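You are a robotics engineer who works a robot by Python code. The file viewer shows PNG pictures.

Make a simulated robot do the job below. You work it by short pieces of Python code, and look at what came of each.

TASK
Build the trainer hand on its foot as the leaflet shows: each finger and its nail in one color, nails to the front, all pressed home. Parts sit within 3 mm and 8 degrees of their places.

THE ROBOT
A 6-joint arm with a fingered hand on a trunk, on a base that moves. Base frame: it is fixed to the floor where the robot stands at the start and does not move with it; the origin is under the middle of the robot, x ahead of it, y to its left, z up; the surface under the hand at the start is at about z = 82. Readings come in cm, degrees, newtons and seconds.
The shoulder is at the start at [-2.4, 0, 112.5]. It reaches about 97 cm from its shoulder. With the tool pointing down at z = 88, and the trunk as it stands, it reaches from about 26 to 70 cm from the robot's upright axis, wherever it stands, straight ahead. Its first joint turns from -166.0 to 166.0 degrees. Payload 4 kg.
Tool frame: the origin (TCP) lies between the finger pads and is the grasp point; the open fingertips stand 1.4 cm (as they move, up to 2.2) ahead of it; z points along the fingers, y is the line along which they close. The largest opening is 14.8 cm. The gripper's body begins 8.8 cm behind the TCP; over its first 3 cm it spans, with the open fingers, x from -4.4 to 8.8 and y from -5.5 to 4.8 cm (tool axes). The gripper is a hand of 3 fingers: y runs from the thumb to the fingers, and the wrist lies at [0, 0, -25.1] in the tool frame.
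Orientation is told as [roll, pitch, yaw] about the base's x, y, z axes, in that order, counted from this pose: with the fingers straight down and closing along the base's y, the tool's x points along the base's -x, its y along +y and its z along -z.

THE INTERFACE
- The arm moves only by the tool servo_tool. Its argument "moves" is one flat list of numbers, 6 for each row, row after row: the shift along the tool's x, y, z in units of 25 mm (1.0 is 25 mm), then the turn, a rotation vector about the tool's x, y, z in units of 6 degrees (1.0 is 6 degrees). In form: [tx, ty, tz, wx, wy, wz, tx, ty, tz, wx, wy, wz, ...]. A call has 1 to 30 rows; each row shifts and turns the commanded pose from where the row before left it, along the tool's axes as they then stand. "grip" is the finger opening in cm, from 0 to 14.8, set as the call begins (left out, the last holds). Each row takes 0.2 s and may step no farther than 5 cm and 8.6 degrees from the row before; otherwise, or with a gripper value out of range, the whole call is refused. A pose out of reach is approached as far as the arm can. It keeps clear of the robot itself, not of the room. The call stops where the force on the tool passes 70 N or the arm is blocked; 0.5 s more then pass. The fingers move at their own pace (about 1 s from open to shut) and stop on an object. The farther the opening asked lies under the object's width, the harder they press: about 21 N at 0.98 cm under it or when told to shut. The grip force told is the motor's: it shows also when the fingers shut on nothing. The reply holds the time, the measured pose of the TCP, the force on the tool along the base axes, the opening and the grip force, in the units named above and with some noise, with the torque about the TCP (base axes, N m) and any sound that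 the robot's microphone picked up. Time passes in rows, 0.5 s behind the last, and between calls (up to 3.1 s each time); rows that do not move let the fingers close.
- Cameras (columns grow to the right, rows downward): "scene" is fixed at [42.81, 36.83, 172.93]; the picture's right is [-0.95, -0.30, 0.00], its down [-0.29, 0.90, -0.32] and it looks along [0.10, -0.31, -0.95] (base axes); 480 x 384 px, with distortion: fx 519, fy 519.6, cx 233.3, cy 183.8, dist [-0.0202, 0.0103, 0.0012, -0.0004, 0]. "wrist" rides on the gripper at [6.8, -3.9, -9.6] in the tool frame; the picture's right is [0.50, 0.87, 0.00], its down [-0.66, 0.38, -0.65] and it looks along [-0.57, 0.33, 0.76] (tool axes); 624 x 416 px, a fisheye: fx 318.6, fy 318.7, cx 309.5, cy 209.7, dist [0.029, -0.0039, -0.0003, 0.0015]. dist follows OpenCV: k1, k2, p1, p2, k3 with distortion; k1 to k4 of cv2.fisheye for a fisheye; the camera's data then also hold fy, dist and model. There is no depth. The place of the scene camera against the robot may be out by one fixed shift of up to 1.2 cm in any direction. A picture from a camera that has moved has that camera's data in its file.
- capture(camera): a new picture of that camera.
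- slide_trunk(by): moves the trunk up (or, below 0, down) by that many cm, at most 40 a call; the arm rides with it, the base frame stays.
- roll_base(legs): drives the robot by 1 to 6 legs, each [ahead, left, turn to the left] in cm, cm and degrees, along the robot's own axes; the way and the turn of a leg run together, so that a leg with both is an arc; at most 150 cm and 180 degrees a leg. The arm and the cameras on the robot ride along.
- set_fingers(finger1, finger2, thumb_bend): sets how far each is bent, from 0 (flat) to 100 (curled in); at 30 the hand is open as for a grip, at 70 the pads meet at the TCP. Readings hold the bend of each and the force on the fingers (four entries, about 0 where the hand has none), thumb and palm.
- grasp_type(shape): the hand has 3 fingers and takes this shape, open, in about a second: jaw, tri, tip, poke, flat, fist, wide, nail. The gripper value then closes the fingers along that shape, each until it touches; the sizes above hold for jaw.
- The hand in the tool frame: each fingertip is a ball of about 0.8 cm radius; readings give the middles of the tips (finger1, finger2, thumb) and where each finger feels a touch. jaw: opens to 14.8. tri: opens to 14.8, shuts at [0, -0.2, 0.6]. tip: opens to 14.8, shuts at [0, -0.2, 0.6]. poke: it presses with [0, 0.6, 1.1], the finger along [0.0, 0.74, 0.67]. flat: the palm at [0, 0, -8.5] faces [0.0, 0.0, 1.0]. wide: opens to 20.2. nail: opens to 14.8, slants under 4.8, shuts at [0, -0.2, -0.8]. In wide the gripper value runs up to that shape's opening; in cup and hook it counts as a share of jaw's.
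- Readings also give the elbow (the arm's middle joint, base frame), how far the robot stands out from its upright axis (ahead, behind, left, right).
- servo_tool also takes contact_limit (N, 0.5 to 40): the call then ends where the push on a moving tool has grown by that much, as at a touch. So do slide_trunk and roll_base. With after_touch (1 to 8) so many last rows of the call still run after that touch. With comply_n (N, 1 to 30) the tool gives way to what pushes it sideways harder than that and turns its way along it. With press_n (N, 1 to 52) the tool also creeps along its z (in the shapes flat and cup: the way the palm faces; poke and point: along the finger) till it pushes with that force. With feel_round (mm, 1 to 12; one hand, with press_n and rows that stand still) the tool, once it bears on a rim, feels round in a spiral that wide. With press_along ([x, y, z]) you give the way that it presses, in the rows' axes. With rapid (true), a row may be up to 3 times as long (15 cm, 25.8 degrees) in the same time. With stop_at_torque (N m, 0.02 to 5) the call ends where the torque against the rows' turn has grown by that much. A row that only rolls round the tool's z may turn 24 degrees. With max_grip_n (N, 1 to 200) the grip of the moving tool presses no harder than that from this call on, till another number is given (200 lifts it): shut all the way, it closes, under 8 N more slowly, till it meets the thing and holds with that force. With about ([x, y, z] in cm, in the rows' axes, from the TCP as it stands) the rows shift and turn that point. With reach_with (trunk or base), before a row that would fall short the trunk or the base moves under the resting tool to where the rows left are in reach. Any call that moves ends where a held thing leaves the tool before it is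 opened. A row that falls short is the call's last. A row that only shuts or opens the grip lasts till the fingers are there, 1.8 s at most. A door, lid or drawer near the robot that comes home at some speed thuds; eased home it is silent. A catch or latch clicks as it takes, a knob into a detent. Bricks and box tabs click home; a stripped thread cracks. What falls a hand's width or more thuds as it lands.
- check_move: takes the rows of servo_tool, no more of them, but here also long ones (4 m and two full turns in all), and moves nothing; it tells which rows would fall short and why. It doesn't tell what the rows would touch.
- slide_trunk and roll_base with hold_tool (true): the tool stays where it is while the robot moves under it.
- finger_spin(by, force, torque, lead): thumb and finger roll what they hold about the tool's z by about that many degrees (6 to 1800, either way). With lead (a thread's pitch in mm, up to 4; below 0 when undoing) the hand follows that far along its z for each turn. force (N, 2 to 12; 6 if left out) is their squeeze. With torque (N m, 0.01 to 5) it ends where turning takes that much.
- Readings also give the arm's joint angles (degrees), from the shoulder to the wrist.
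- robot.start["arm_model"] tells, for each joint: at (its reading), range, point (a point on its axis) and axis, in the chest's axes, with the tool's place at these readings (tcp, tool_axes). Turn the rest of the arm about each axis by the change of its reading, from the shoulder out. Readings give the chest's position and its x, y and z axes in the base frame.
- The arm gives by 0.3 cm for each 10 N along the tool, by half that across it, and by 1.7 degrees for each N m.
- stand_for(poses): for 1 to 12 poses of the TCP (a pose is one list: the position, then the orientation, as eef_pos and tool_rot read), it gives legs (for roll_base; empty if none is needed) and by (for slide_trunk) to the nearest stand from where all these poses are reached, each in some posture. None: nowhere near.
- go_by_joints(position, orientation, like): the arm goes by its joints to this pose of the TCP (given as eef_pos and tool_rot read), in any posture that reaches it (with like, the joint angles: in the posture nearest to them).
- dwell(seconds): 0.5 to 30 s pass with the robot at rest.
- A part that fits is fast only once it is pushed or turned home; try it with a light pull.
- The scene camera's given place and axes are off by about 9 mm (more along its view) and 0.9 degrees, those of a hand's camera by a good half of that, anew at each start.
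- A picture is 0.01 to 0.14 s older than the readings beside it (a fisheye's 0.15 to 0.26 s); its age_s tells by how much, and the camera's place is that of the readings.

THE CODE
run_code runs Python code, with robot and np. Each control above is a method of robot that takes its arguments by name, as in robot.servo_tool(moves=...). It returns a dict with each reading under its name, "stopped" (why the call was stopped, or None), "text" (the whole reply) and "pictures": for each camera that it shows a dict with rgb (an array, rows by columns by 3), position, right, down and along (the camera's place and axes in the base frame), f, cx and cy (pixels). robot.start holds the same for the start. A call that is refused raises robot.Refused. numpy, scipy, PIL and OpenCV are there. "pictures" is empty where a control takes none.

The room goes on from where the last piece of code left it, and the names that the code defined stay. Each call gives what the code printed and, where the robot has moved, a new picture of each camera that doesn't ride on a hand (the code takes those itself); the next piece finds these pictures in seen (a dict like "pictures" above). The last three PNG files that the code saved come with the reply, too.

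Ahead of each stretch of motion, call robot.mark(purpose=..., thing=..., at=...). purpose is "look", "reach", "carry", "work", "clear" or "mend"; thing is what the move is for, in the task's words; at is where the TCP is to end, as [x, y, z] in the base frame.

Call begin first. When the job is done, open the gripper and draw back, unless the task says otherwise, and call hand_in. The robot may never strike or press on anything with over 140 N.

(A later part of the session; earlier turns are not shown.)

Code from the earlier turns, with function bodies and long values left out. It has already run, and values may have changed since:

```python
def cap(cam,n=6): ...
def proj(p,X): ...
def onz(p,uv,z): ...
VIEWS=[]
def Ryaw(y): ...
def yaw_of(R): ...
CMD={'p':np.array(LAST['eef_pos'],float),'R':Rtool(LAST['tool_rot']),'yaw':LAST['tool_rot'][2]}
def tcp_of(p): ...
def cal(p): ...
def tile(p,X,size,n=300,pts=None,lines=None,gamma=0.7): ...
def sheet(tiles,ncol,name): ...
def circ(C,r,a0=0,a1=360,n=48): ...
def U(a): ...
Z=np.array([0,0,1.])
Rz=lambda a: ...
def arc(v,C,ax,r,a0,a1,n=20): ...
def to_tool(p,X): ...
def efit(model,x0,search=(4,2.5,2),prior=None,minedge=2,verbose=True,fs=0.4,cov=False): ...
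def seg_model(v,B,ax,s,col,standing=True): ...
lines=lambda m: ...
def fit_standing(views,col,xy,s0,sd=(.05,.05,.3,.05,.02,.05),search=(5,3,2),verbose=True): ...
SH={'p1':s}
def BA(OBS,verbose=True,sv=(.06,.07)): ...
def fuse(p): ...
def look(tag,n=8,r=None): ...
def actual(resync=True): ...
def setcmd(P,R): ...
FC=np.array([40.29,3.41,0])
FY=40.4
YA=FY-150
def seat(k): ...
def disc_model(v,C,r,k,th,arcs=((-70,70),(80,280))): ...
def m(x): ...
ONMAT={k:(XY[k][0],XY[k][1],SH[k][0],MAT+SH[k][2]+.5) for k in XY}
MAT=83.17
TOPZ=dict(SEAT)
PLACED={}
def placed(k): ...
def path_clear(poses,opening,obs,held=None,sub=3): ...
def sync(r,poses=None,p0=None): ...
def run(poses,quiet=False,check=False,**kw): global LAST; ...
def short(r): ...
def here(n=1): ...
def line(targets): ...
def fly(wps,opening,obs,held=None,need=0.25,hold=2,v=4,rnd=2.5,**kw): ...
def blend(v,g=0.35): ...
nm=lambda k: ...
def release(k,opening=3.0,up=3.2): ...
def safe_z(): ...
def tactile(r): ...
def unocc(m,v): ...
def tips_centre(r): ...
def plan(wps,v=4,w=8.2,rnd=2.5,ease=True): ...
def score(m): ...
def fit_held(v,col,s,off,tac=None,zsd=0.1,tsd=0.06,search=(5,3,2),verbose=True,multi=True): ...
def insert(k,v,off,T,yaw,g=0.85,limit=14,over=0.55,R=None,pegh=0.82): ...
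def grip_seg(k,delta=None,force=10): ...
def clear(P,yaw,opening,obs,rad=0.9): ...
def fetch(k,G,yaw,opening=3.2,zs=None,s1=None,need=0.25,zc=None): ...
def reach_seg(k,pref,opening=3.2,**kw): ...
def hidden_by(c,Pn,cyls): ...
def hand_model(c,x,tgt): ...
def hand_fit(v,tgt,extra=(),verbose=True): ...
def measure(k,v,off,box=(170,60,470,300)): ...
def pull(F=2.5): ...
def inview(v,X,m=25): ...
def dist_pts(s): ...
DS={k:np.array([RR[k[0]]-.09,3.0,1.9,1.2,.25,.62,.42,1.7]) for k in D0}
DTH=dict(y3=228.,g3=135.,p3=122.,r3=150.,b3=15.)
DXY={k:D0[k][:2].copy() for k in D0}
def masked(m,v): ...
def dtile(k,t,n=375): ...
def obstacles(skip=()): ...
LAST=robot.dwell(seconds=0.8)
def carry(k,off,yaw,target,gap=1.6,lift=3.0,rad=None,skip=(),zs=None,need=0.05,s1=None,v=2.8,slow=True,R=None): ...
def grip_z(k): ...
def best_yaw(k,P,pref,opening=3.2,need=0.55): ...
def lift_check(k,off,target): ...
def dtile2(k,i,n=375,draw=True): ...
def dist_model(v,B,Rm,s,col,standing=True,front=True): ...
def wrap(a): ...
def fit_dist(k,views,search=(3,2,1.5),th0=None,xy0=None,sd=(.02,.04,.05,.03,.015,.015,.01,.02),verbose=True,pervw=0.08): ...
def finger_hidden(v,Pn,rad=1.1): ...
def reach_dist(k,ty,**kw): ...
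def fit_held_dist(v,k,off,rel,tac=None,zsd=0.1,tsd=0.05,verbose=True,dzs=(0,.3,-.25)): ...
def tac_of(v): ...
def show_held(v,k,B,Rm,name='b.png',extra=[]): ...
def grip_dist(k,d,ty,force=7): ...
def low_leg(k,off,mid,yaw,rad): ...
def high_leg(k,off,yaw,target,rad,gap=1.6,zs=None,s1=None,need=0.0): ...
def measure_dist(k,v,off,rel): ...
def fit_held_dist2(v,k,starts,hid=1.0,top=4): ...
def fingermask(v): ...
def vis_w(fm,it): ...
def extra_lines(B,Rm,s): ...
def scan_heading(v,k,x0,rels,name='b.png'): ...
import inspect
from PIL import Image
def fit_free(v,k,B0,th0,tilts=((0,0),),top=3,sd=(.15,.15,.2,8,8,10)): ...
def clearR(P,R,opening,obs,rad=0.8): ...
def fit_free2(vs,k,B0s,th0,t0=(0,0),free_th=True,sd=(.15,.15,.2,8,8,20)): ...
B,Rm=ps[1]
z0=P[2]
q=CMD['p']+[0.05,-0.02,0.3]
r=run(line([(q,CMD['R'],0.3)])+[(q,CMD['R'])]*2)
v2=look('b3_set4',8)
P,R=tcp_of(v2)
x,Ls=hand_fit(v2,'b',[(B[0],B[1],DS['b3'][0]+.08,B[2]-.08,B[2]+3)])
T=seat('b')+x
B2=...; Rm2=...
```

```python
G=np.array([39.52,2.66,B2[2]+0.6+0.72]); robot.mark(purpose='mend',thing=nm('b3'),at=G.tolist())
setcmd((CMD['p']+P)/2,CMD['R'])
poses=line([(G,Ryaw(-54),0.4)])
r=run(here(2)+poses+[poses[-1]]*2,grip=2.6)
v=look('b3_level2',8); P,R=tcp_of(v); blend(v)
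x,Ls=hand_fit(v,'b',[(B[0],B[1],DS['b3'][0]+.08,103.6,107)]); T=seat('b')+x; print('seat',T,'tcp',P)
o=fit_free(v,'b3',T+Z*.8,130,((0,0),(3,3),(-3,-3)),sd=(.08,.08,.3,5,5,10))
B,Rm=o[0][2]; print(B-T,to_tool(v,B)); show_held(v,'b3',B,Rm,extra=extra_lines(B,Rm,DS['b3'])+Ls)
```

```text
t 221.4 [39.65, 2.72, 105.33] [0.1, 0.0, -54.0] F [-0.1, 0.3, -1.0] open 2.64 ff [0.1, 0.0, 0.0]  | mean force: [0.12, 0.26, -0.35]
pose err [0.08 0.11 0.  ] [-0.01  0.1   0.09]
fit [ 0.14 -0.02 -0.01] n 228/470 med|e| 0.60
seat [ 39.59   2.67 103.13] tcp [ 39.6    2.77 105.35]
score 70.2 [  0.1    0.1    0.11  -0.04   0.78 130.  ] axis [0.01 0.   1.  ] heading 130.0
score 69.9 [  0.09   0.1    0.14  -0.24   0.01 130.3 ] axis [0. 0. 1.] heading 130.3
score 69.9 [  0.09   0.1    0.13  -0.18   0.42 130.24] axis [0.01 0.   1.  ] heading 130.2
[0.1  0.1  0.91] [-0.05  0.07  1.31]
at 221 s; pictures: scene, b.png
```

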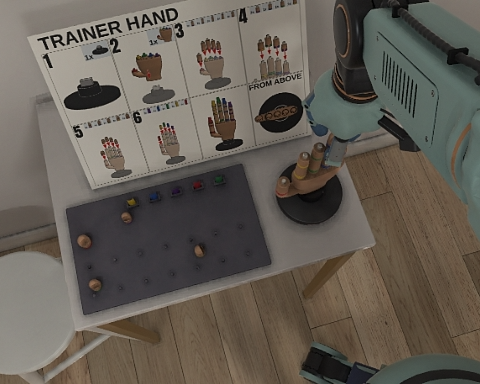

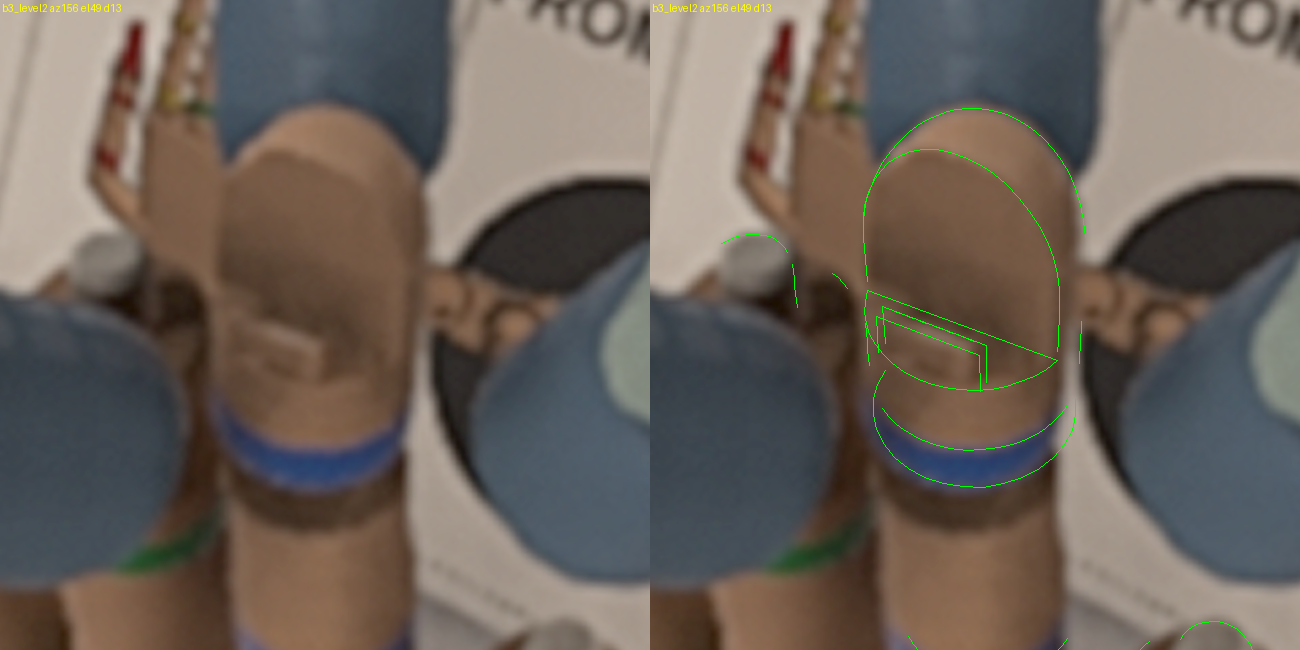

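```python
run(here(1),grip=0,max_grip_n=14,quiet=True); run(here(1)); print(LAST['grasp_force'],LAST['fingertips'],LAST['bend'])
robot.mark(purpose='work',thing=nm('b3'),at=(P-Z*0.7).tolist())
r=run(line([(CMD['p']-Z*1.5,CMD['R'],0.25)]),contact_limit=18)
print(LAST['grasp_force'],LAST['fingertips'],LAST['bend'])
def chk(tag,k='b3',dz=.2,size=6):
    v2=look(tag,8); P,R=tcp_of(v2); s=seat(k[0])
    x,Ls=hand_fit(v2,k[0],[(s[0],s[1],DS[k][0]+.08,s[2],s[2]+3.3)]); T=s+x
    o=fit_free(v2,k,T+Z*dz,FY+90,((0,0),),sd=(.08,.08,.3,4,4,6)); B2,Rm2=o[0][2]; print('seat',T,'tcp',P,'cmd',CMD['p'],'B-T',B2-T,'in tool',to_tool(v2,B2))
    sheet([tile(v2,T+Z*.7,size,650),tile(v2,T+Z*.7,size,650,lines=lines(dist_model(cal(v2),B2,Rm2,DS[k],k[0],False))+Ls)],2,'b.png'); return v2,B2,Rm2,T
v2,B2,Rm2,T=chk('b3_in3')
```

```text
t 223.2 [39.64, 2.73, 105.33] [0.1, 0.0, -54.0] F [0.2, 0.3, 0.1] open 1.23 ff [13.1, 13.2, 12.5]  | mean force: [0.17, 0.07, 0.21] | touch: [[0.69, 0.45, 0.52], [-0.82, 0.38, 0.61], [0.04, -0.71, 0.47]]
13.7 [[1.14, 0.53, 0.53], [-1.19, 0.73, 0.66], [0.0, -1.23, 0.5]] [67.0, 67.0, 67.0]
t 224.8 [39.6, 2.6, 104.17] [0.1, -0.1, -54.0] F [-0.1, -1.4, 9.3] open 1.23 ff [14.3, 15.2, 14.1]  | touch: [[0.67, 0.51, 0.47], [-0.79, 0.37, 0.48], [-0.03, -0.63, 0.54]] | heard: snap
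14.4 [[1.14, 0.53, 0.53], [-1.19, 0.73, 0.66], [0.0, -1.23, 0.5]] [67.0, 67.0, 67.0]
fit [ 0.2  -0.06 -0.09] n 225/470 med|e| 0.60
score 60.7 [  0.05   0.01  -0.02   1.19   0.98 129.09] axis [ 0.02 -0.02  1.  ] heading 129.1
seat [ 39.65   2.63 103.05] tcp [ 39.6    2.62 104.24] cmd [ 39.55   2.7  103.85] B-T [0.05 0.01 0.18] in tool [-0.03  0.09  1.01]
at 225 s; pictures: scene, b.png
```

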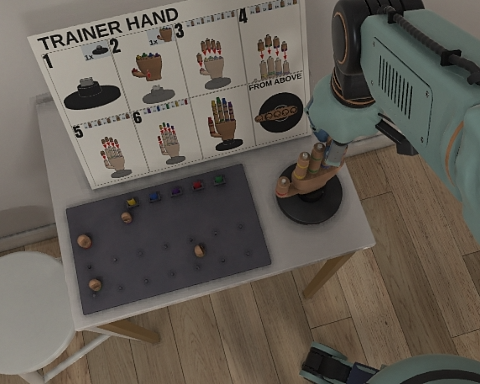

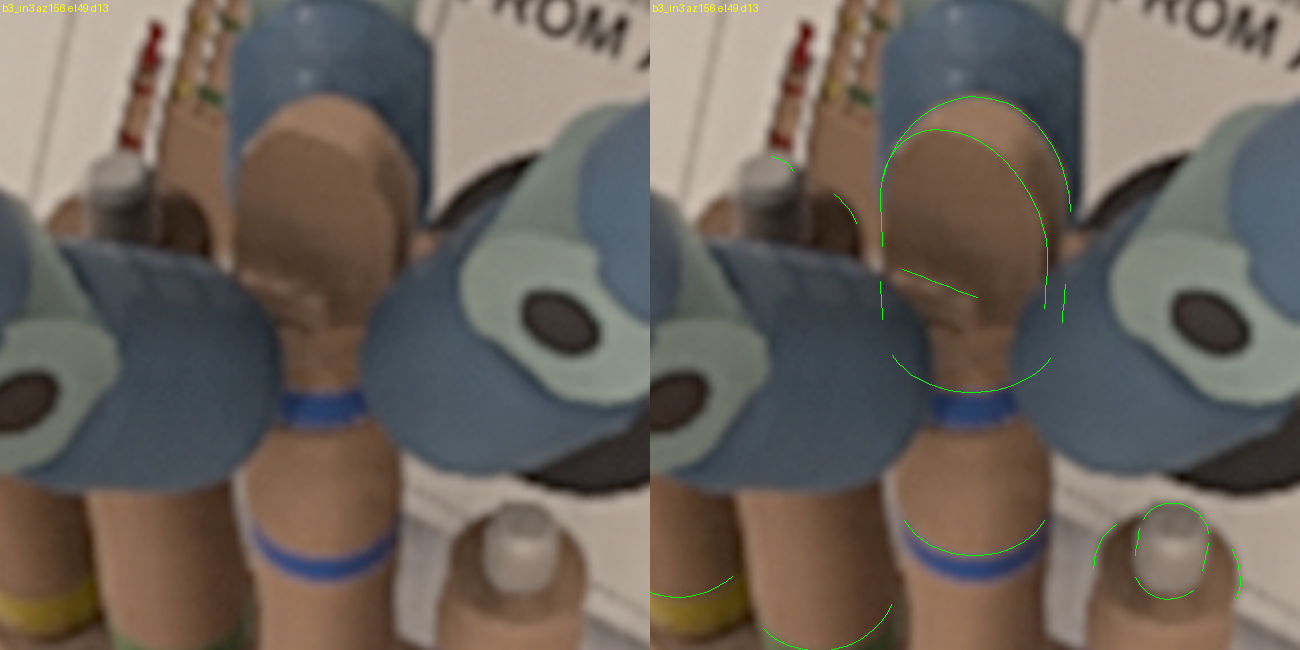

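```python
r=run(line([(CMD['p']-Z*0.35,CMD['R'],0.2)])+[(CMD['p']-Z*0.35,CMD['R'])]*2,contact_limit=8)
fz=r.get('mean force',r['contact_force'])[2]
q=CMD['p']+Z*(0.062*fz+0.12)
r=run(line([(q,CMD['R'],0.25)])+[(q,CMD['R'])]*3,contact_limit=fz+2.5)
v2,B2,Rm2,T=chk('b3_pull5')
```

```text
t 225.8 [39.54, 2.79, 104.06] [-0.2, -0.3, -54.0] F [0.2, -0.7, 14.1] open 1.39 ff [14.2, 16.3, 15.3]  | mean force: [-0.43, -1.37, 13.33] | touch: [[0.69, 0.48, 0.4], [-0.77, 0.4, 0.48], [-0.12, -0.66, 0.48]]
t 228.2 [39.38, 2.58, 104.42] [0.0, 0.1, -54.1] F [-0.1, -0.6, -1.5] open 1.35 ff [12.7, 13.5, 11.5]  | mean force: [-0.19, -0.05, -0.4] | touch: [[0.71, 0.57, 0.46], [-0.85, 0.38, 0.48], [0.06, -0.74, 0.51]]
fit [ 0.08 -0.03 -0.01] n 218/470 med|e| 0.57
score 63.4 [  0.    -0.01  -0.04   1.2    0.29 127.67] axis [ 0.   -0.02  1.  ] heading 127.7
seat [ 39.54   2.67 103.14] tcp [ 39.4    2.64 104.45] cmd [ 39.55   2.7  104.44] B-T [ 0.   -0.01  0.16] in tool [-0.07  0.12  1.15]
at 228 s; pictures: scene, b.png
```

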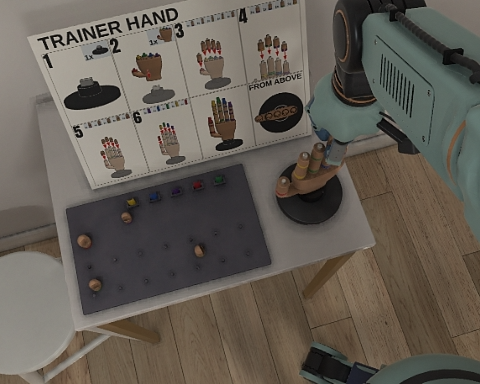

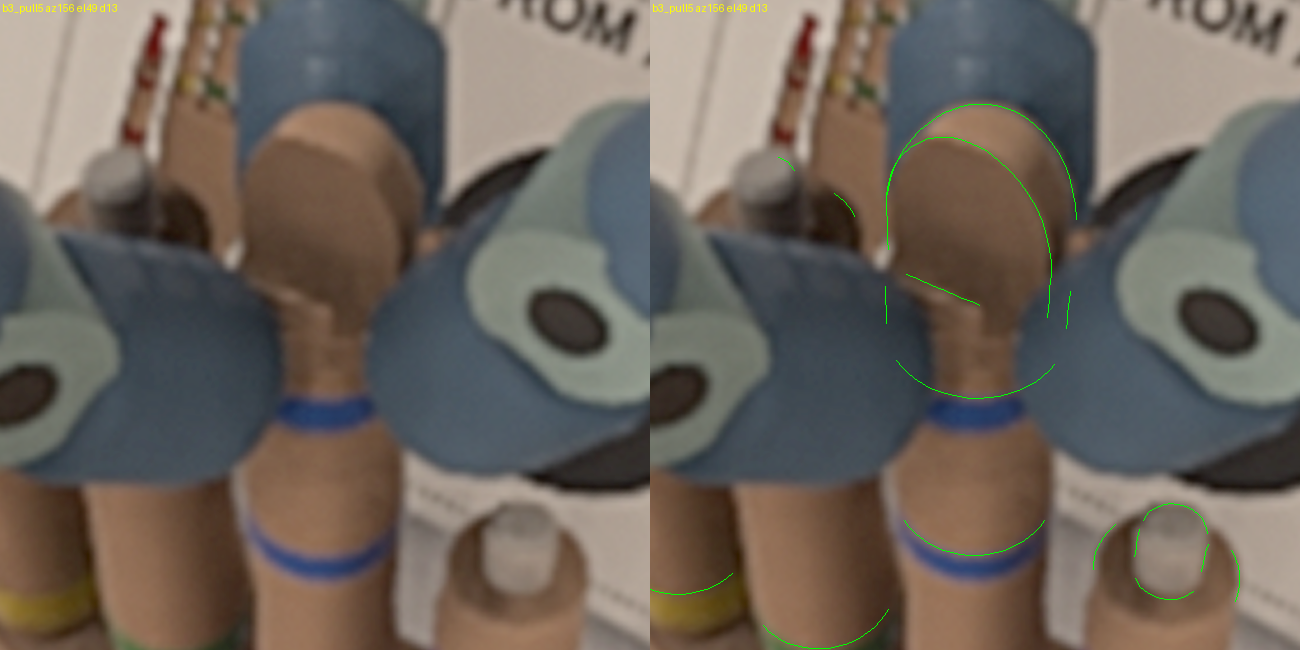

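```python
q=CMD['p']+Z*0.16
r=run(line([(q,CMD['R'],0.16)])+[(q,CMD['R'])]*3,contact_limit=3.5)
v2,B2,Rm2,T=chk('b3_pull6')
```

```text
t 229.1 [39.6, 2.58, 104.56] [0.0, 0.1, -54.1] F [-0.4, 0.3, -0.5] open 1.35 ff [12.6, 13.5, 11.6]  | mean force: [-0.19, 0.27, -0.51] | touch: [[0.66, 0.45, 0.44], [-0.82, 0.42, 0.49], [-0.01, -0.77, 0.44]]
fit [ 0.16  0.02 -0.02] n 224/470 med|e| 0.58
score 61.6 [  0.05  -0.05   0.2    1.81  -0.39 126.7 ] axis [-0.01 -0.03  1.  ] heading 126.7
seat [ 39.61   2.72 103.12] tcp [ 39.53   2.62 104.63] cmd [ 39.55   2.7  104.6 ] B-T [ 0.05 -0.05  0.4 ] in tool [-0.04  0.13  1.11]
at 229 s; pictures: scene, b.png
```

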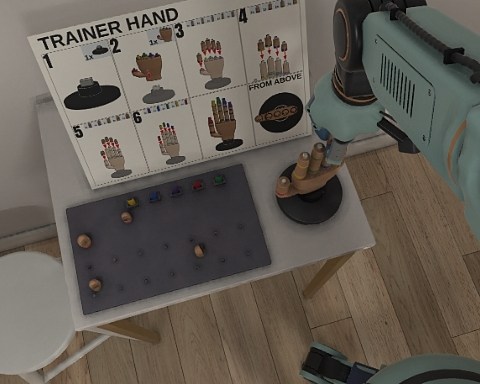

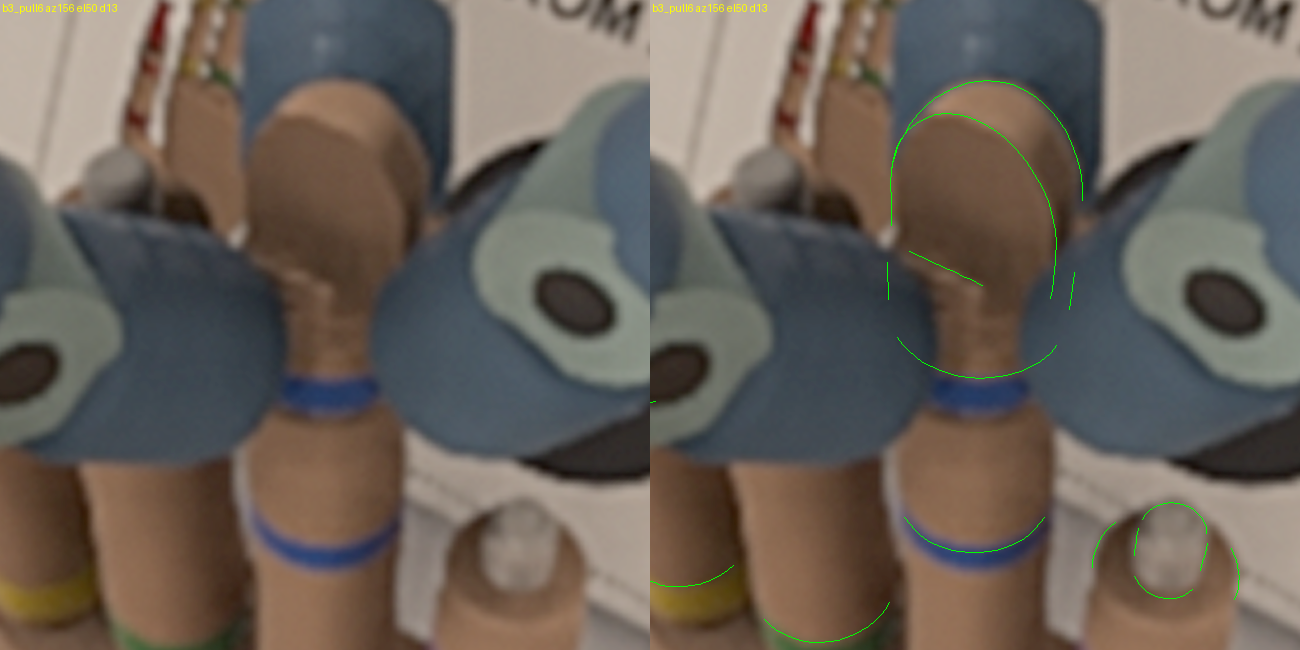

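```python
r=run(line([(CMD['p']-Z*0.35,CMD['R'],0.35)])+[(CMD['p']-Z*0.35,CMD['R'])],quiet=True)
top=CMD['p']+Z*4.2; robot.mark(purpose='clear',thing=nm('b3'),at=top.tolist())
r=run(here(2)+line([(CMD['p']+Z*0.7,CMD['R'],0.7),(top,CMD['R'],1.3)])+[(top,CMD['R'])]*2,grip=2.9)
v2,B2,Rm2,T=chk('b3_done',size=9)
```

```text
t 232.7 [39.55, 2.86, 108.4] [0.0, 0.1, -54.1] F [0.0, -0.7, -0.3] open 3.12 ff [0.0, 0.0, 0.0]  | mean force: [-0.1, 0.24, -0.07]
fit [ 0.19 -0.03 -0.04] n 266/470 med|e| 0.56
score 80.9 [  0.05  -0.02   0.11   0.79  -1.42 135.56] axis [-0.02 -0.01  1.  ] heading 135.6
seat [ 39.64   2.67 103.11] tcp [ 39.55   2.78 108.46] cmd [ 39.55   2.7  108.45] B-T [ 0.05 -0.02  0.31] in tool [-0.19  0.03  5.05]
at 233 s; pictures: scene, b.png
```

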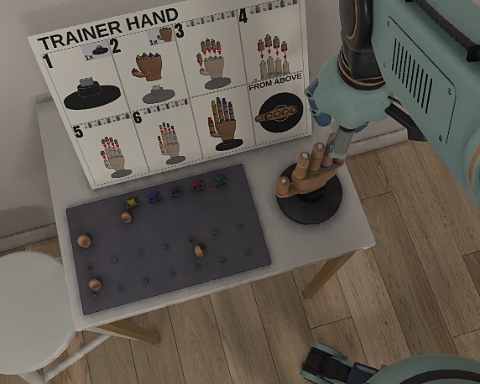

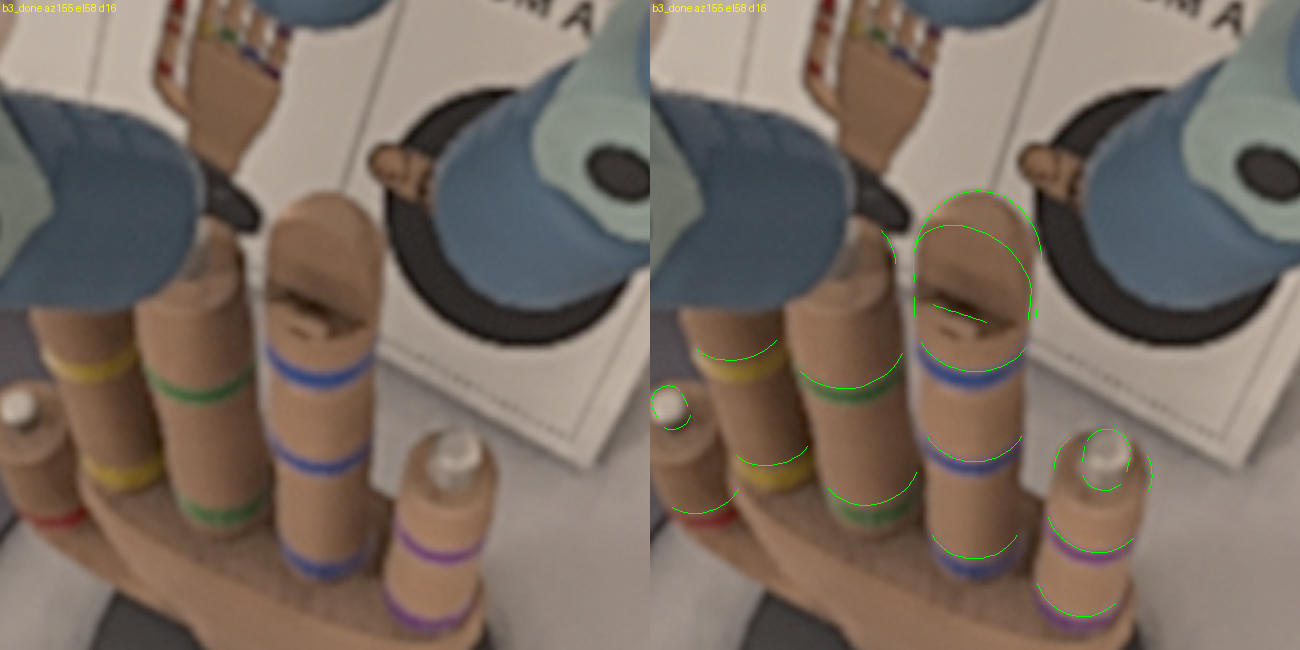

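```python
import cv2
from PIL import ImageDraw
def rect(v,C,ax,ay,size=2.6,px=430,gamma=.7,grid=None,norm=True):
    c=cal(v); s=np.linspace(-size/2,size/2,px); X,Y=np.meshgrid(s,-s); W=C+X[...,None]*ax+Y[...,None]*ay
    uv=proj(c,W.reshape(-1,3)).reshape(px,px,2).astype(np.float32)
    im=cv2.remap(np.asarray(v['rgb'],np.float32),uv[...,0],uv[...,1],cv2.INTER_CUBIC)
    if norm: im=(im-np.percentile(im,1))/(np.percentile(im,99.5)-np.percentile(im,1))
    else: im=im/255
    im=Image.fromarray((np.clip(im,0,1)**gamma*255).astype(np.uint8)); d=ImageDraw.Draw(im)
    if grid:
        for g in np.arange(-int(size/2/grid),int(size/2/grid)+1)*grid:
            p=px/2+g/size*px
            for t in np.arange(0,px,24): d.line([(t,p),(t+5,p)],fill=(0,255,0)); 
    d.text((3,3),v.get('tag',''),fill=(255,255,0)); return im
def V_(t): return [w for w in VIEWS if w['tag']==t][-1]
u=U(FY); n=U(FY+90)
ts=[]
for t,Bz in (('b3_level2',104.04),('b3_in3',103.23),('b3_pull5',103.3),('b3_done',103.35)):
    w=V_(t); ts.append(rect(w,np.r_[39.66,2.68,Bz+1.5],-u,-n,grid=.4))
for t,Bz in (('b3_level',103.45),('b3_free',103.45)):
    w=V_(t); ts.append(rect(w,np.r_[39.55,2.8,Bz+1.5],-u,-n,grid=.4))
sheet(ts,3,'a.png')
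```

```text
at 233 s; pictures: a.png
```

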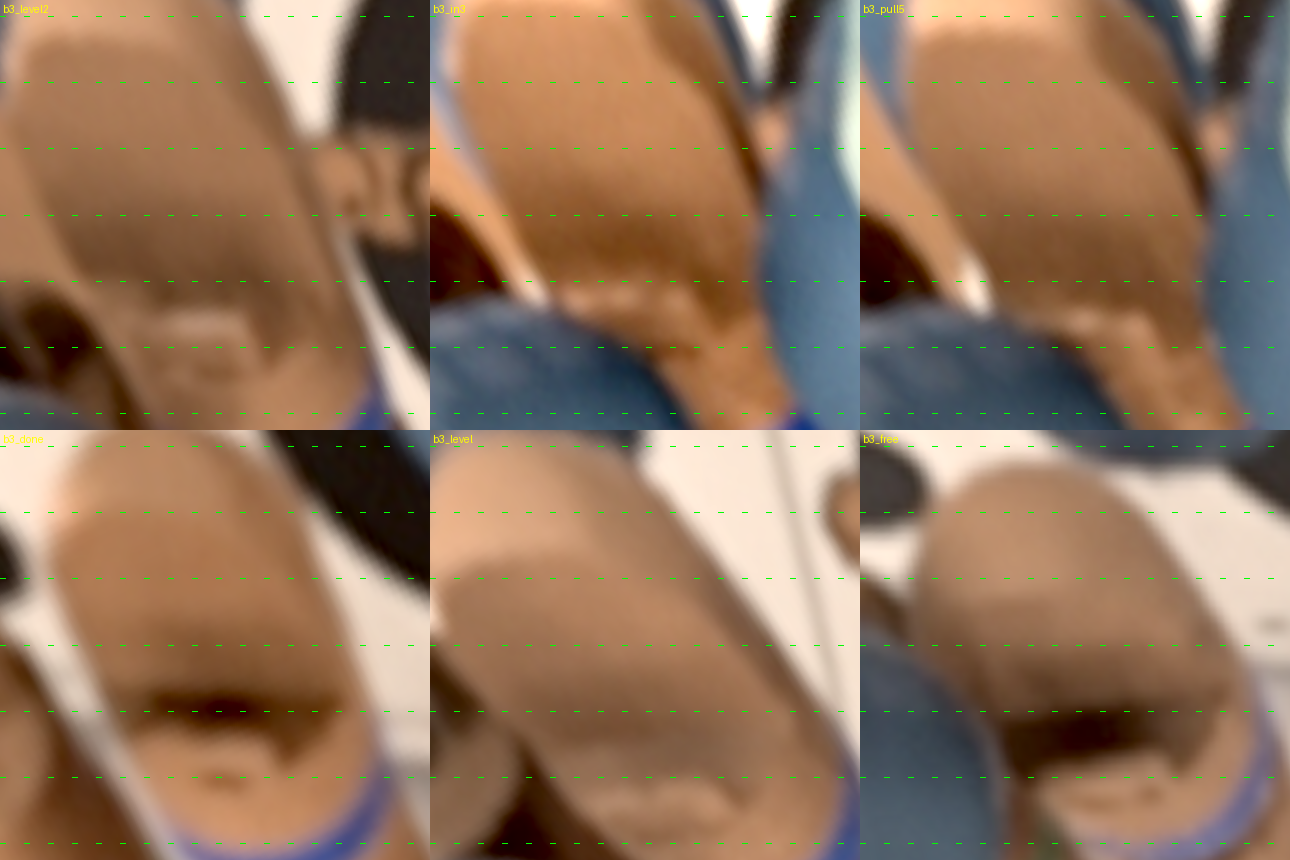

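```python
for k in ('b3','r3','g3','y3','p3'): SH[k]=np.array([DS[k][0],DS[k][0],2.98,0,0,.48])
TOPZ['b']+=0.15; placed('b3'); ONMAT.pop('b3t',None); print(ONMAT.keys(),TOPZ); print(DS)
print(clear(seat('r')+Z*1.45,YA,1.5,obstacles(skip=('r3','Fr')),0.8),clear(seat('r')+Z*1.45,YA,3.0,obstacles(skip=('r3','Fr')),0.8))
def reach_dist(k,ty,h=1.47,**kw):
    G=np.r_[DXY[k],MAT+h]; op=round(2*DS[k][0]+1.25,1); yp=DTH[k]-ty
    v=fetch(k,G,yp,op,**kw)
    c=cal(v); x=efit(lambda x:dist_model(c,np.r_[x,MAT],Rz(DTH[k]),DS[k],k[0])[:5],DXY[k],search=(6,3),verbose=False)
    x=fit_dist(k,[v],xy0=x,search=(4,2.5,1.5),pervw=1e-3)
    d=x[:2]-tcp_of(v)[0][:2]; print('offset from tcp',d,'from map',x[:2]-DXY[k],'theta change',x[2]-DTH[k],'yaw now',yaw_of(tcp_of(v)[1])[2],'height',tcp_of(v)[0][2]-MAT)
    B=np.r_[x[:2],MAT]; sheet([tile(v,B+Z*1.5,4.2,650),tile(v,B+Z*1.5,4.2,650,lines=lines(dist_model(c,B,Rz(x[2]),x[3:11],k[0]))+extra_lines(B,Rz(x[2]),x[3:11]))],2,'a.png')
    return v,d*0.9,x
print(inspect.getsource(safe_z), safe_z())
v,d,x=reach_dist('r3',240)
```

```text
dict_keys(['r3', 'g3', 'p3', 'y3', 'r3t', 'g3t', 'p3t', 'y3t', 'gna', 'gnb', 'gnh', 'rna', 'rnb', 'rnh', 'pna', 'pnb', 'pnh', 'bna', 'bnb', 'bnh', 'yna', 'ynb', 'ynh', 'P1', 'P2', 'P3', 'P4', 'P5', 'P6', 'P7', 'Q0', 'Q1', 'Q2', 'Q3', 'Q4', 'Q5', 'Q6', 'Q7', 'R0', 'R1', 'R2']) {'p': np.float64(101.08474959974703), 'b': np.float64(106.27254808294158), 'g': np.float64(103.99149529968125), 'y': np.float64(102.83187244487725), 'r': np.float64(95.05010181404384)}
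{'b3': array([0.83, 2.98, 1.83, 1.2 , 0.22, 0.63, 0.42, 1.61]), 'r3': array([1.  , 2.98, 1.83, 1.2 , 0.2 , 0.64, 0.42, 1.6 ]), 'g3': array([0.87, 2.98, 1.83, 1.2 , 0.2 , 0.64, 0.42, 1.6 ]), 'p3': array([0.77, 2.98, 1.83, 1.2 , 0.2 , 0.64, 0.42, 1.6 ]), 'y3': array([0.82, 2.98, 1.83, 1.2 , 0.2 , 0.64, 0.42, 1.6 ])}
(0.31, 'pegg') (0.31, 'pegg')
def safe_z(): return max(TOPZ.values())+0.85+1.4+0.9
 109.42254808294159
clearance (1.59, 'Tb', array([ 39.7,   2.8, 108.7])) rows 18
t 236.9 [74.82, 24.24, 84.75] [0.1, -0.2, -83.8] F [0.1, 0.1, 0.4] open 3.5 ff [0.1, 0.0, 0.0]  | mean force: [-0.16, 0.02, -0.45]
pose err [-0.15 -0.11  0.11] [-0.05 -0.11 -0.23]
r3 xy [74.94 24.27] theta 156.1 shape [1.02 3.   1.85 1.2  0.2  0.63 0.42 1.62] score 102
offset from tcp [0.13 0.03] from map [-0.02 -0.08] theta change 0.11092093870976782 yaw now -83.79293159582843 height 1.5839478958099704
at 237 s; pictures: scene, a.png
```

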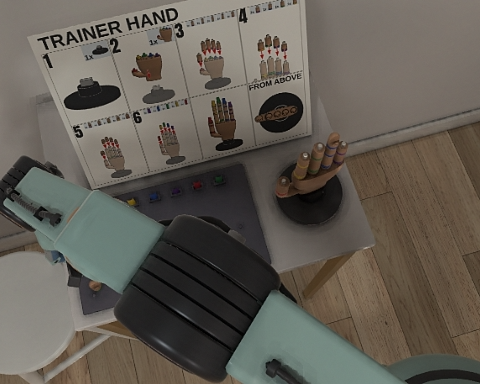

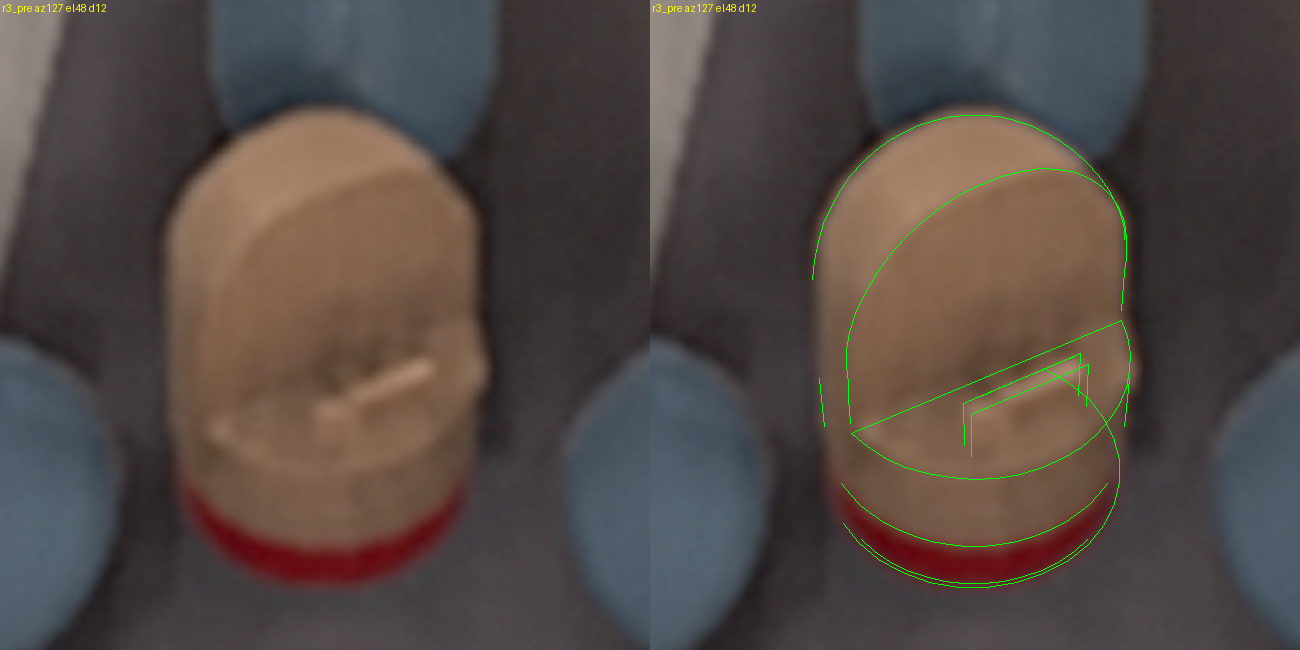

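```python
def grip_dist(k,v,x,ty,force=7,h=1.44):
    DS[k]=x[3:11].copy(); DXY[k]=x[:2].copy(); DTH[k]=x[2]; SH[k][:3]=[x[3],x[3],x[4]]
    P,R=tcp_of(v); d=np.r_[(x[:2]-P[:2])*0.9,MAT+h-P[2]]
    y=CMD['yaw']+np.clip(wrap(DTH[k]-ty-yaw_of(R)[2]),-15,15)
    robot.mark(purpose='reach',thing=nm(k),at=np.r_[x[:2],MAT+h].tolist())
    if np.linalg.norm(d)>0.08 or abs(y-CMD['yaw'])>2: run(line([(CMD['p']+d,Ryaw(y),1)]),contact_limit=4)
    run(here(1),grip=0,max_grip_n=force,quiet=True); run(here(2)); print(LAST['grasp_force'],LAST['fingertips'],LAST['bend'])
    v=look(k+'_grip',8); P,R=tcp_of(v); blend(v,0.4); print('height',P[2]-MAT)
    B,Rm,xx=fit_held_dist(v,k,np.array([0,0,P[2]-MAT]),ty,tac_of(v),0.06,dzs=(0,)); show_held(v,k,B,Rm,extra=extra_lines(B,Rm,DS[k]))
    return v,to_tool(v,B),xx
v,off,xx=grip_dist('r3',v,x,240,7); print(off,xx)
```

```text
t 237.5 [75.01, 24.44, 84.54] [0.1, 0.0, -84.2] F [0.2, 0.5, 0.2] open 3.5 ff [0.0, 0.1, 0.1]  | 
t 239.4 [75.0, 24.44, 84.54] [0.1, 0.0, -84.2] F [0.2, -0.4, 0.3] open 1.77 ff [5.5, 5.5, 5.8]  | mean force: [0.07, -0.19, -0.09] | touch: [[0.94, 0.37, 0.51], [-0.83, 0.41, 0.51], [-0.05, -1.11, 0.72]]
6.7 [[1.38, 0.78, 0.54], [-1.32, 0.87, 0.55], [0.02, -1.58, 0.62]] [66.0, 66.0, 65.0]
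pose err [0.   0.08 0.04] [-0.11 -0.01  0.23]
height 1.4052947187200715
held [ -0.05   0.01   1.29   0.69   2.18 243.9 ] score 81 bottom in tool [-0.02  0.02  1.29]
[-0.02  0.02  1.29] [ -0.05   0.01   1.29   0.69   2.18 243.9 ]
at 239 s; pictures: scene, b.png
```

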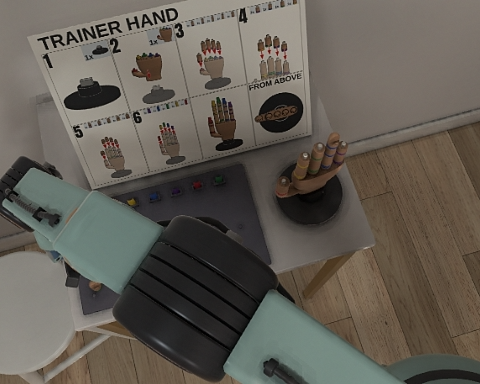

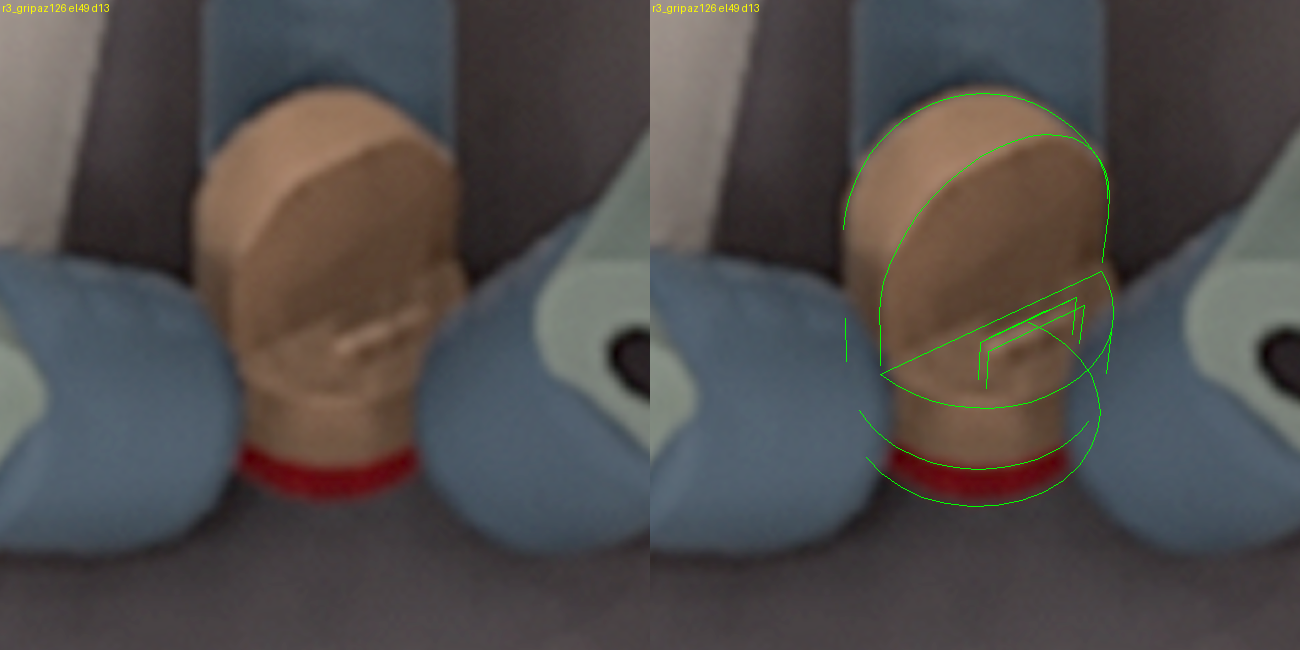

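```python
def carry_dist(k,off,yaw,gap=1.5,zs=None,s1=None,mid=None,need=0.1,v=3.0):
    target=seat(k[0]); Hv=target+Z*gap-Ryaw(yaw)@off; p0=CMD['p'].copy(); y0=CMD['yaw']
    zs=zs or max(max(TOPZ.values())+0.5+max(off[2],1.4)+0.7,Hv[2]+1.5)
    d=(Hv-p0)*[1,1,0]; L=np.linalg.norm(d); d/=L; s1=s1 or min(max(8.5-(Hv-FC)@U(FY),2.5),L*0.7)
    lift=line([(p0+Z*0.75,CMD['R'],0.25),(p0+Z*1.3,CMD['R'],0.55)]); R00=CMD['R'].copy()
    setcmd(p0+Z*1.3,R00)
    poses,y=plan([(p0+Z*5.5,y0)]+([mid] if mid else [])+[(np.r_[Hv[:2],zs]-d*s1,yaw),(np.r_[Hv[:2],zs],yaw),(Hv,yaw)],v,7.5,2)
    setcmd(p0,R00)
    cl=path_clear(poses,2*DS[k][0]-.4,obstacles(skip=(k,)),(off[2],DS[k][0])); print('clearance',cl,'rows',len(lift),len(poses))
    if cl[0]<need: raise RuntimeError('too close')
    robot.mark(purpose='carry',thing=nm(k),at=(target+Z*off[2]).tolist())
    r=run(lift+poses+[poses[-1]]*2,check=True); print(LAST['grasp_force'],LAST['fingertips'],LAST['bend'])
    if r['stopped']: raise RuntimeError('stopped')
    return look(k+'_hover',8)
def measure_dist2(k,v,off,rel):
    P,R=tcp_of(v); B,Rm,xh=fit_held_dist(v,k,off,rel,tac_of(v),0.12)
    x,Ls=hand_fit(v,k[0],[(B[0],B[1],DS[k][0]+.08,B[2]-.08,B[2]+3)])
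    T=seat(k[0])+x; th=np.degrees(np.arctan2(Rm[1,0],Rm[0,0])); print('B',B,'seat',T,'move',T-B,'pose err',P-CMD['p'],'bed heading %.1f want %.1f'%(th,FY+90),'axis',Rm[:,2])
    L=lines(dist_model(cal(v),B,Rm,DS[k],k[0],False))+Ls
    sheet([tile(v,B,8,650),tile(v,B,8,650,lines=L)],2,'a.png')
    show_held(v,k,B,Rm,extra=extra_lines(B,Rm,DS[k])); return to_tool(v,B),T,xh,Rm
v=carry_dist('r3',off,YA-2,zs=seat('r')[2]+1.3+1.5+1.5,s1=4)
off,T,xh,Rm=measure_dist2('r3',v,off,242)
```

```text
clearance (0.51, 'Fy', array([44.8,  7.3, 98.7])) rows 4 17
t 242.8 [58.14, 14.51, 95.99] [0.4, -0.1, -101.9] F [-0.2, 0.3, -0.1] open 0.54 ff [0.1, 0.0, 0.1] STOP stopped in row 15: the held thing left the tool; the command | heard: thud
0.0 [[1.02, 0.49, 0.61], [-0.88, 0.48, 0.63], [-0.11, -1.03, 0.6]] [69.0, 69.0, 69.0]
Traceback (most recent call last):
  File "code131", line 22, in <module>
    v=carry_dist('r3',off,YA-2,zs=seat('r')[2]+1.3+1.5+1.5,s1=4)
  File "code131", line 13, in carry_dist
    if r['stopped']: raise RuntimeError('stopped')
                     ^^^^^^^^^^^^^^^^^^^^^^^^^^^^^
RuntimeError: stopped
at 243 s; pictures: scene
```

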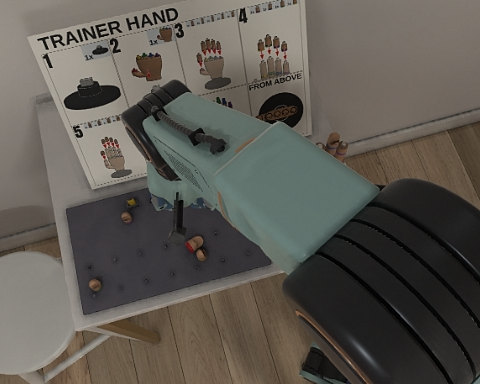

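```python
print(LAST['text'])
v=look('r3_drop',8); sc=cap('scene',8)
Image.fromarray(np.clip(v['rgb'],0,255).astype(np.uint8)).resize((1248,832),Image.LANCZOS).save('a.png')
Image.fromarray(np.clip(sc['rgb'],0,255).astype(np.uint8)).crop((60,170,280,320)).resize((1320,900),Image.LANCZOS).save('b.png')
```

```text
clock: 242.8
eef_pos: [58.14, 14.51, 95.99]
tool_rot: [0.4, -0.1, -101.9]
contact_force: [-0.2, 0.3, -0.1]
ft_torque: [0.03, 0.01, 0.01]
opening: 0.54
grasp_force: 0.0
shape: jaw
bend: [69.0, 69.0, 69.0]
finger forces: [0.1, 0.0, 0.1, 0.0, 0.1, 0.0]
fingertips: [[1.02, 0.49, 0.61], [-0.88, 0.48, 0.63], [-0.11, -1.03, 0.6]]
joint angles: [26.9, 23.9, 0.0, 104.3, 5.0, 44.8, -22.7]
elbow: [35.73, 29.85, 142.8]
joints allow a turn about the tool's z of: [190.0, -150.0]
trunk travel left (down, up): [-27.5, 4.2]
robot x, y, heading: [17.77, 39.42, -4.1]
stands out: [48.0, 27.8, 34.4, 27.4]
chest position: [12.35, 39.76, 112.87]
chest axes: [[0.9886, -0.0717, -0.1325], [0.0723, 0.9974, -0.0001], [0.1321, -0.0095, 0.9912]]
heard: thud
stops so far: 1
stopped in row 15: the held thing left the tool; the commanded pose is now the measured one
at 243 s; pictures: a.png, b.png
```

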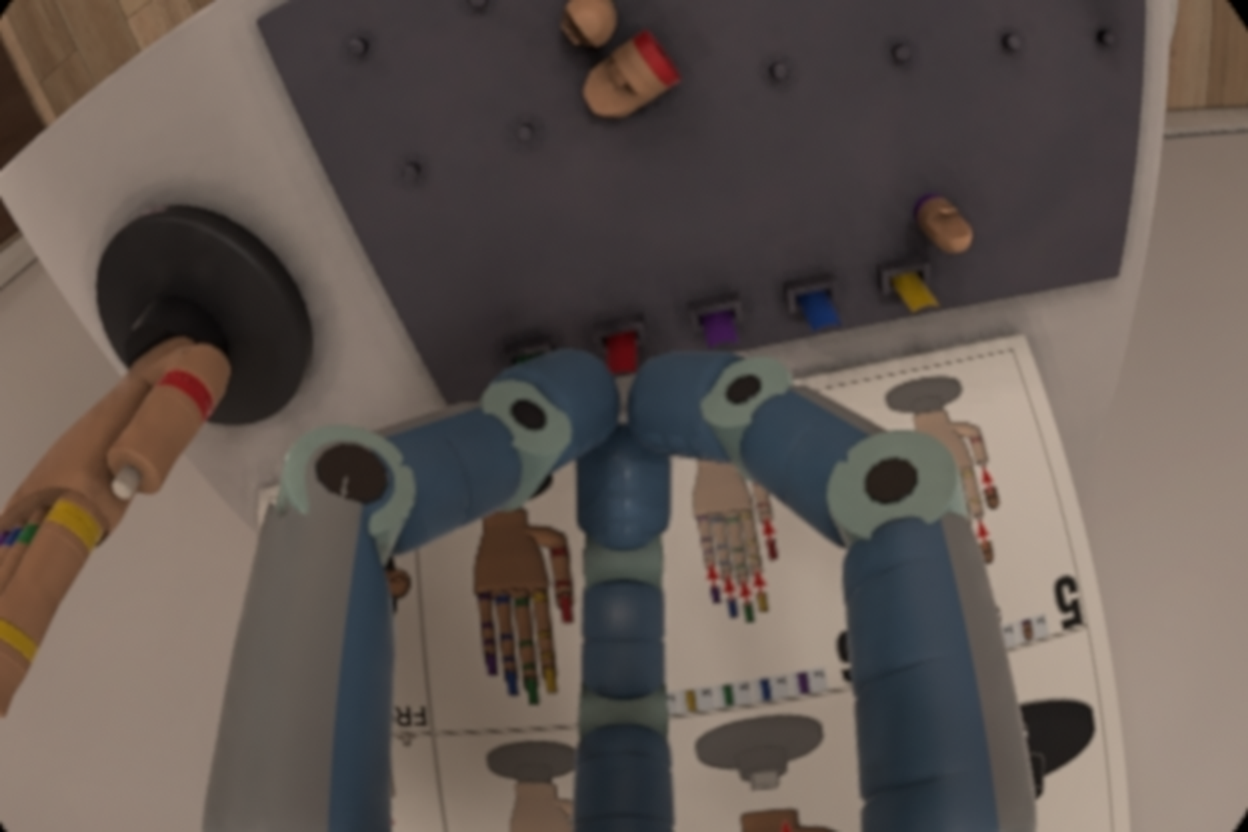

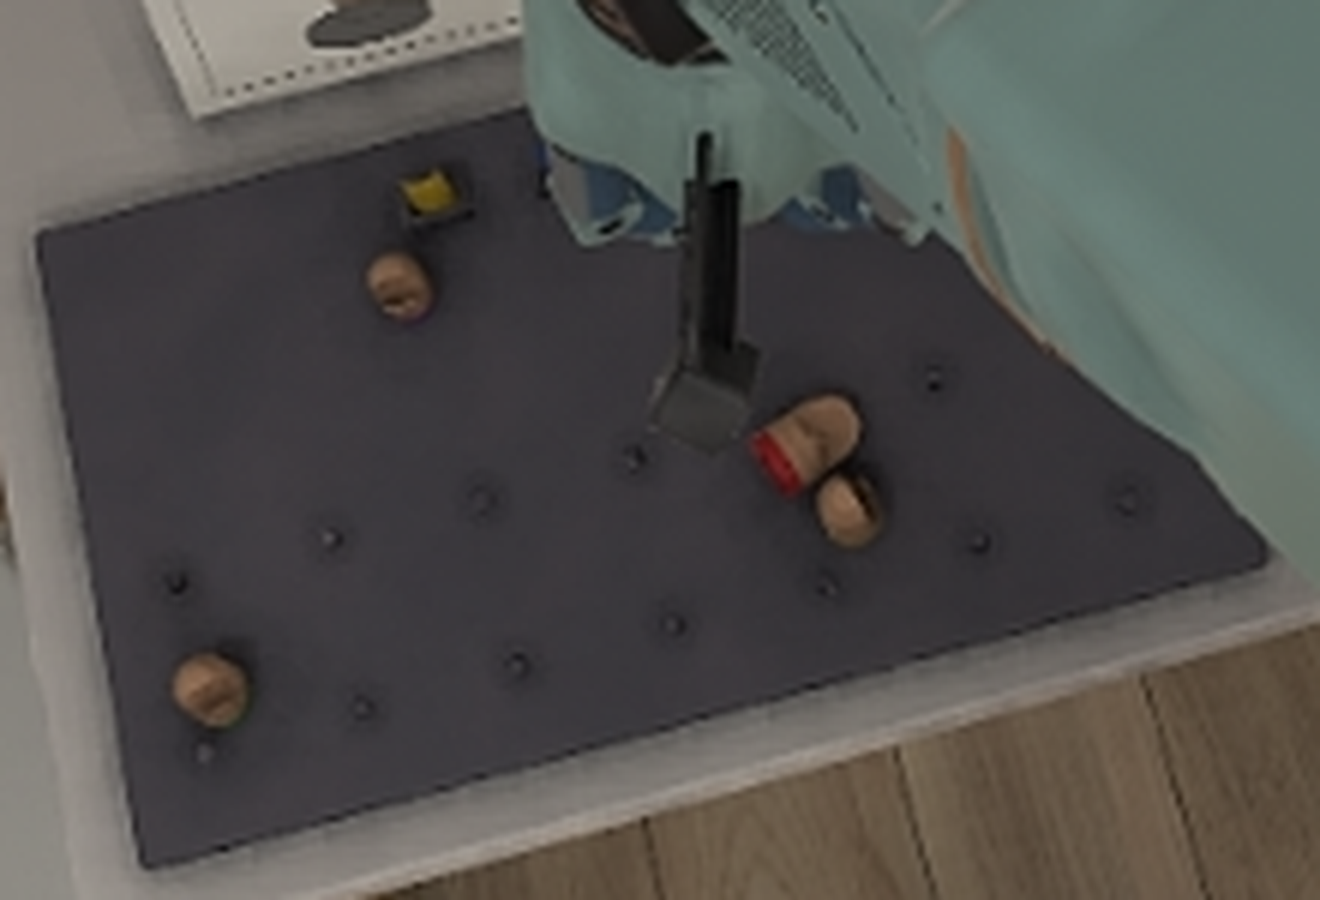

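```python
c=cal(v)
b=onz(c,np.array([658,58])/2,MAT+1.0); t=onz(c,np.array([596,108])/2,MAT+1.0); print(b,t,np.linalg.norm(t-b))
def lie(x):  # bottom centre xy, axis heading, roll
    a=U(x[2]); Rm=np.stack([Z,np.cross(a,Z),a],1)@Rz(x[3]); return np.r_[x[:2],MAT+DS['r3'][0]],Rm
az=np.degrees(np.arctan2(*(t-b)[1::-1])); x0=np.r_[b[:2],az,0]
def lie_model(c,B,Rm,s):
    r,H,h0,hs,d,dl,wl,hl=s; ax=Rm[:,2]; T=lambda L:np.asarray(L,float)@Rm.T+B; mid=B+ax*1.4
    Q=np.r_[dist_pts(s),circ([0,0,0],r,-180,180,40)]; W=T(Q); e=(mid-c['position']); e/=np.linalg.norm(e); a=np.cross(e,ax); a/=np.linalg.norm(a); b=np.cross(a,e)
    D=W-c['position']; uv=np.stack([D@a,D@b],1)/(D@e)[:,None]; th=np.radians(np.linspace(0,360,90)); sc=uv@np.stack([np.cos(th),np.sin(th)]); w=np.exp((sc-sc.max(0))*np.linalg.norm(mid-c['position'])/0.004); w/=w.sum(0)
    S=w.T@W; L=np.r_[0,np.cumsum(np.linalg.norm(np.diff(S,axis=0),axis=1))]; q=np.linspace(0,L[-1],70); S=np.stack([np.interp(q,L,S[:,i]) for i in range(3)],1)
    return [(c,S,mid,None,1.0),(c,arc(c,B+ax*.48,ax,r,-60,60,20),mid+ax,'-r',1.0)]
xl=efit(lambda x:lie_model(c,*lie(np.r_[x,0]),DS['r3']),x0[:3],search=(5,3,2),verbose=True); print(xl)
B,Rm=lie(np.r_[xl,0]); By=np.r_[DXY['y3'],MAT]
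L=lines(lie_model(c,B,Rm,DS['r3']))+extra_lines(B,Rm,DS['r3'])+lines(dist_model(c,By,Rz(DTH['y3']),DS['y3'],'y'))+extra_lines(By,Rz(DTH['y3']),DS['y3'])
sheet([tile(v,B+Rm[:,2]*1.5,7,650),tile(v,B+Rm[:,2]*1.5,7,650,lines=L)],2,'a.png')
print({k:np.round(q,2) for k,q in ONMAT.items() if k[0] in 'PQR'})
print('y3 rel',(By-B)@Rm[:,2],(By-B)@Rm[:,1])
```

```text
[57.56 19.83 84.17] [56.19 17.58 84.17] 2.6412476896235115
fit [  57.64   20.   -124.52] n 90/90 med|e| 0.52
[  57.64   20.   -124.52]
{'P1': array([50.1 , 13.25,  0.28, 83.77]), 'P2': array([54.88, 22.43,  0.28, 83.77]), 'P3': array([58.69, 24.88,  0.28, 83.77]), 'P4': array([62.49, 27.38,  0.28, 83.77]), 'P5': array([66.27, 29.86,  0.28, 83.77]), 'P6': array([68.96, 25.61,  0.28, 83.77]), 'P7': array([70.11, 32.36,  0.28, 83.77]), 'Q0': array([72.68, 28.  ,  0.28, 83.77]), 'Q1': array([72.15, 20.45,  0.28, 83.77]), 'Q2': array([64.45, 24.65,  0.28, 83.77]), 'Q3': array([59.1 , 21.35,  0.28, 83.77]), 'Q4': array([53.85, 15.8 ,  0.28, 83.77]), 'Q5': array([51.12, 19.95,  0.28, 83.77]), 'Q6': array([47.32, 17.5 ,  0.28, 83.77]), 'Q7': array([50.87, 10.32,  0.28, 83.77]), 'R0': array([61.39, 20.7 ,  0.28, 83.77]), 'R1': array([57.5 , 18.27,  0.28, 83.77]), 'R2': array([65.16, 23.23,  0.28, 83.77])}
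y3 rel 1.5389203460184298 1.711422363480282
at 243 s; pictures: a.png
```

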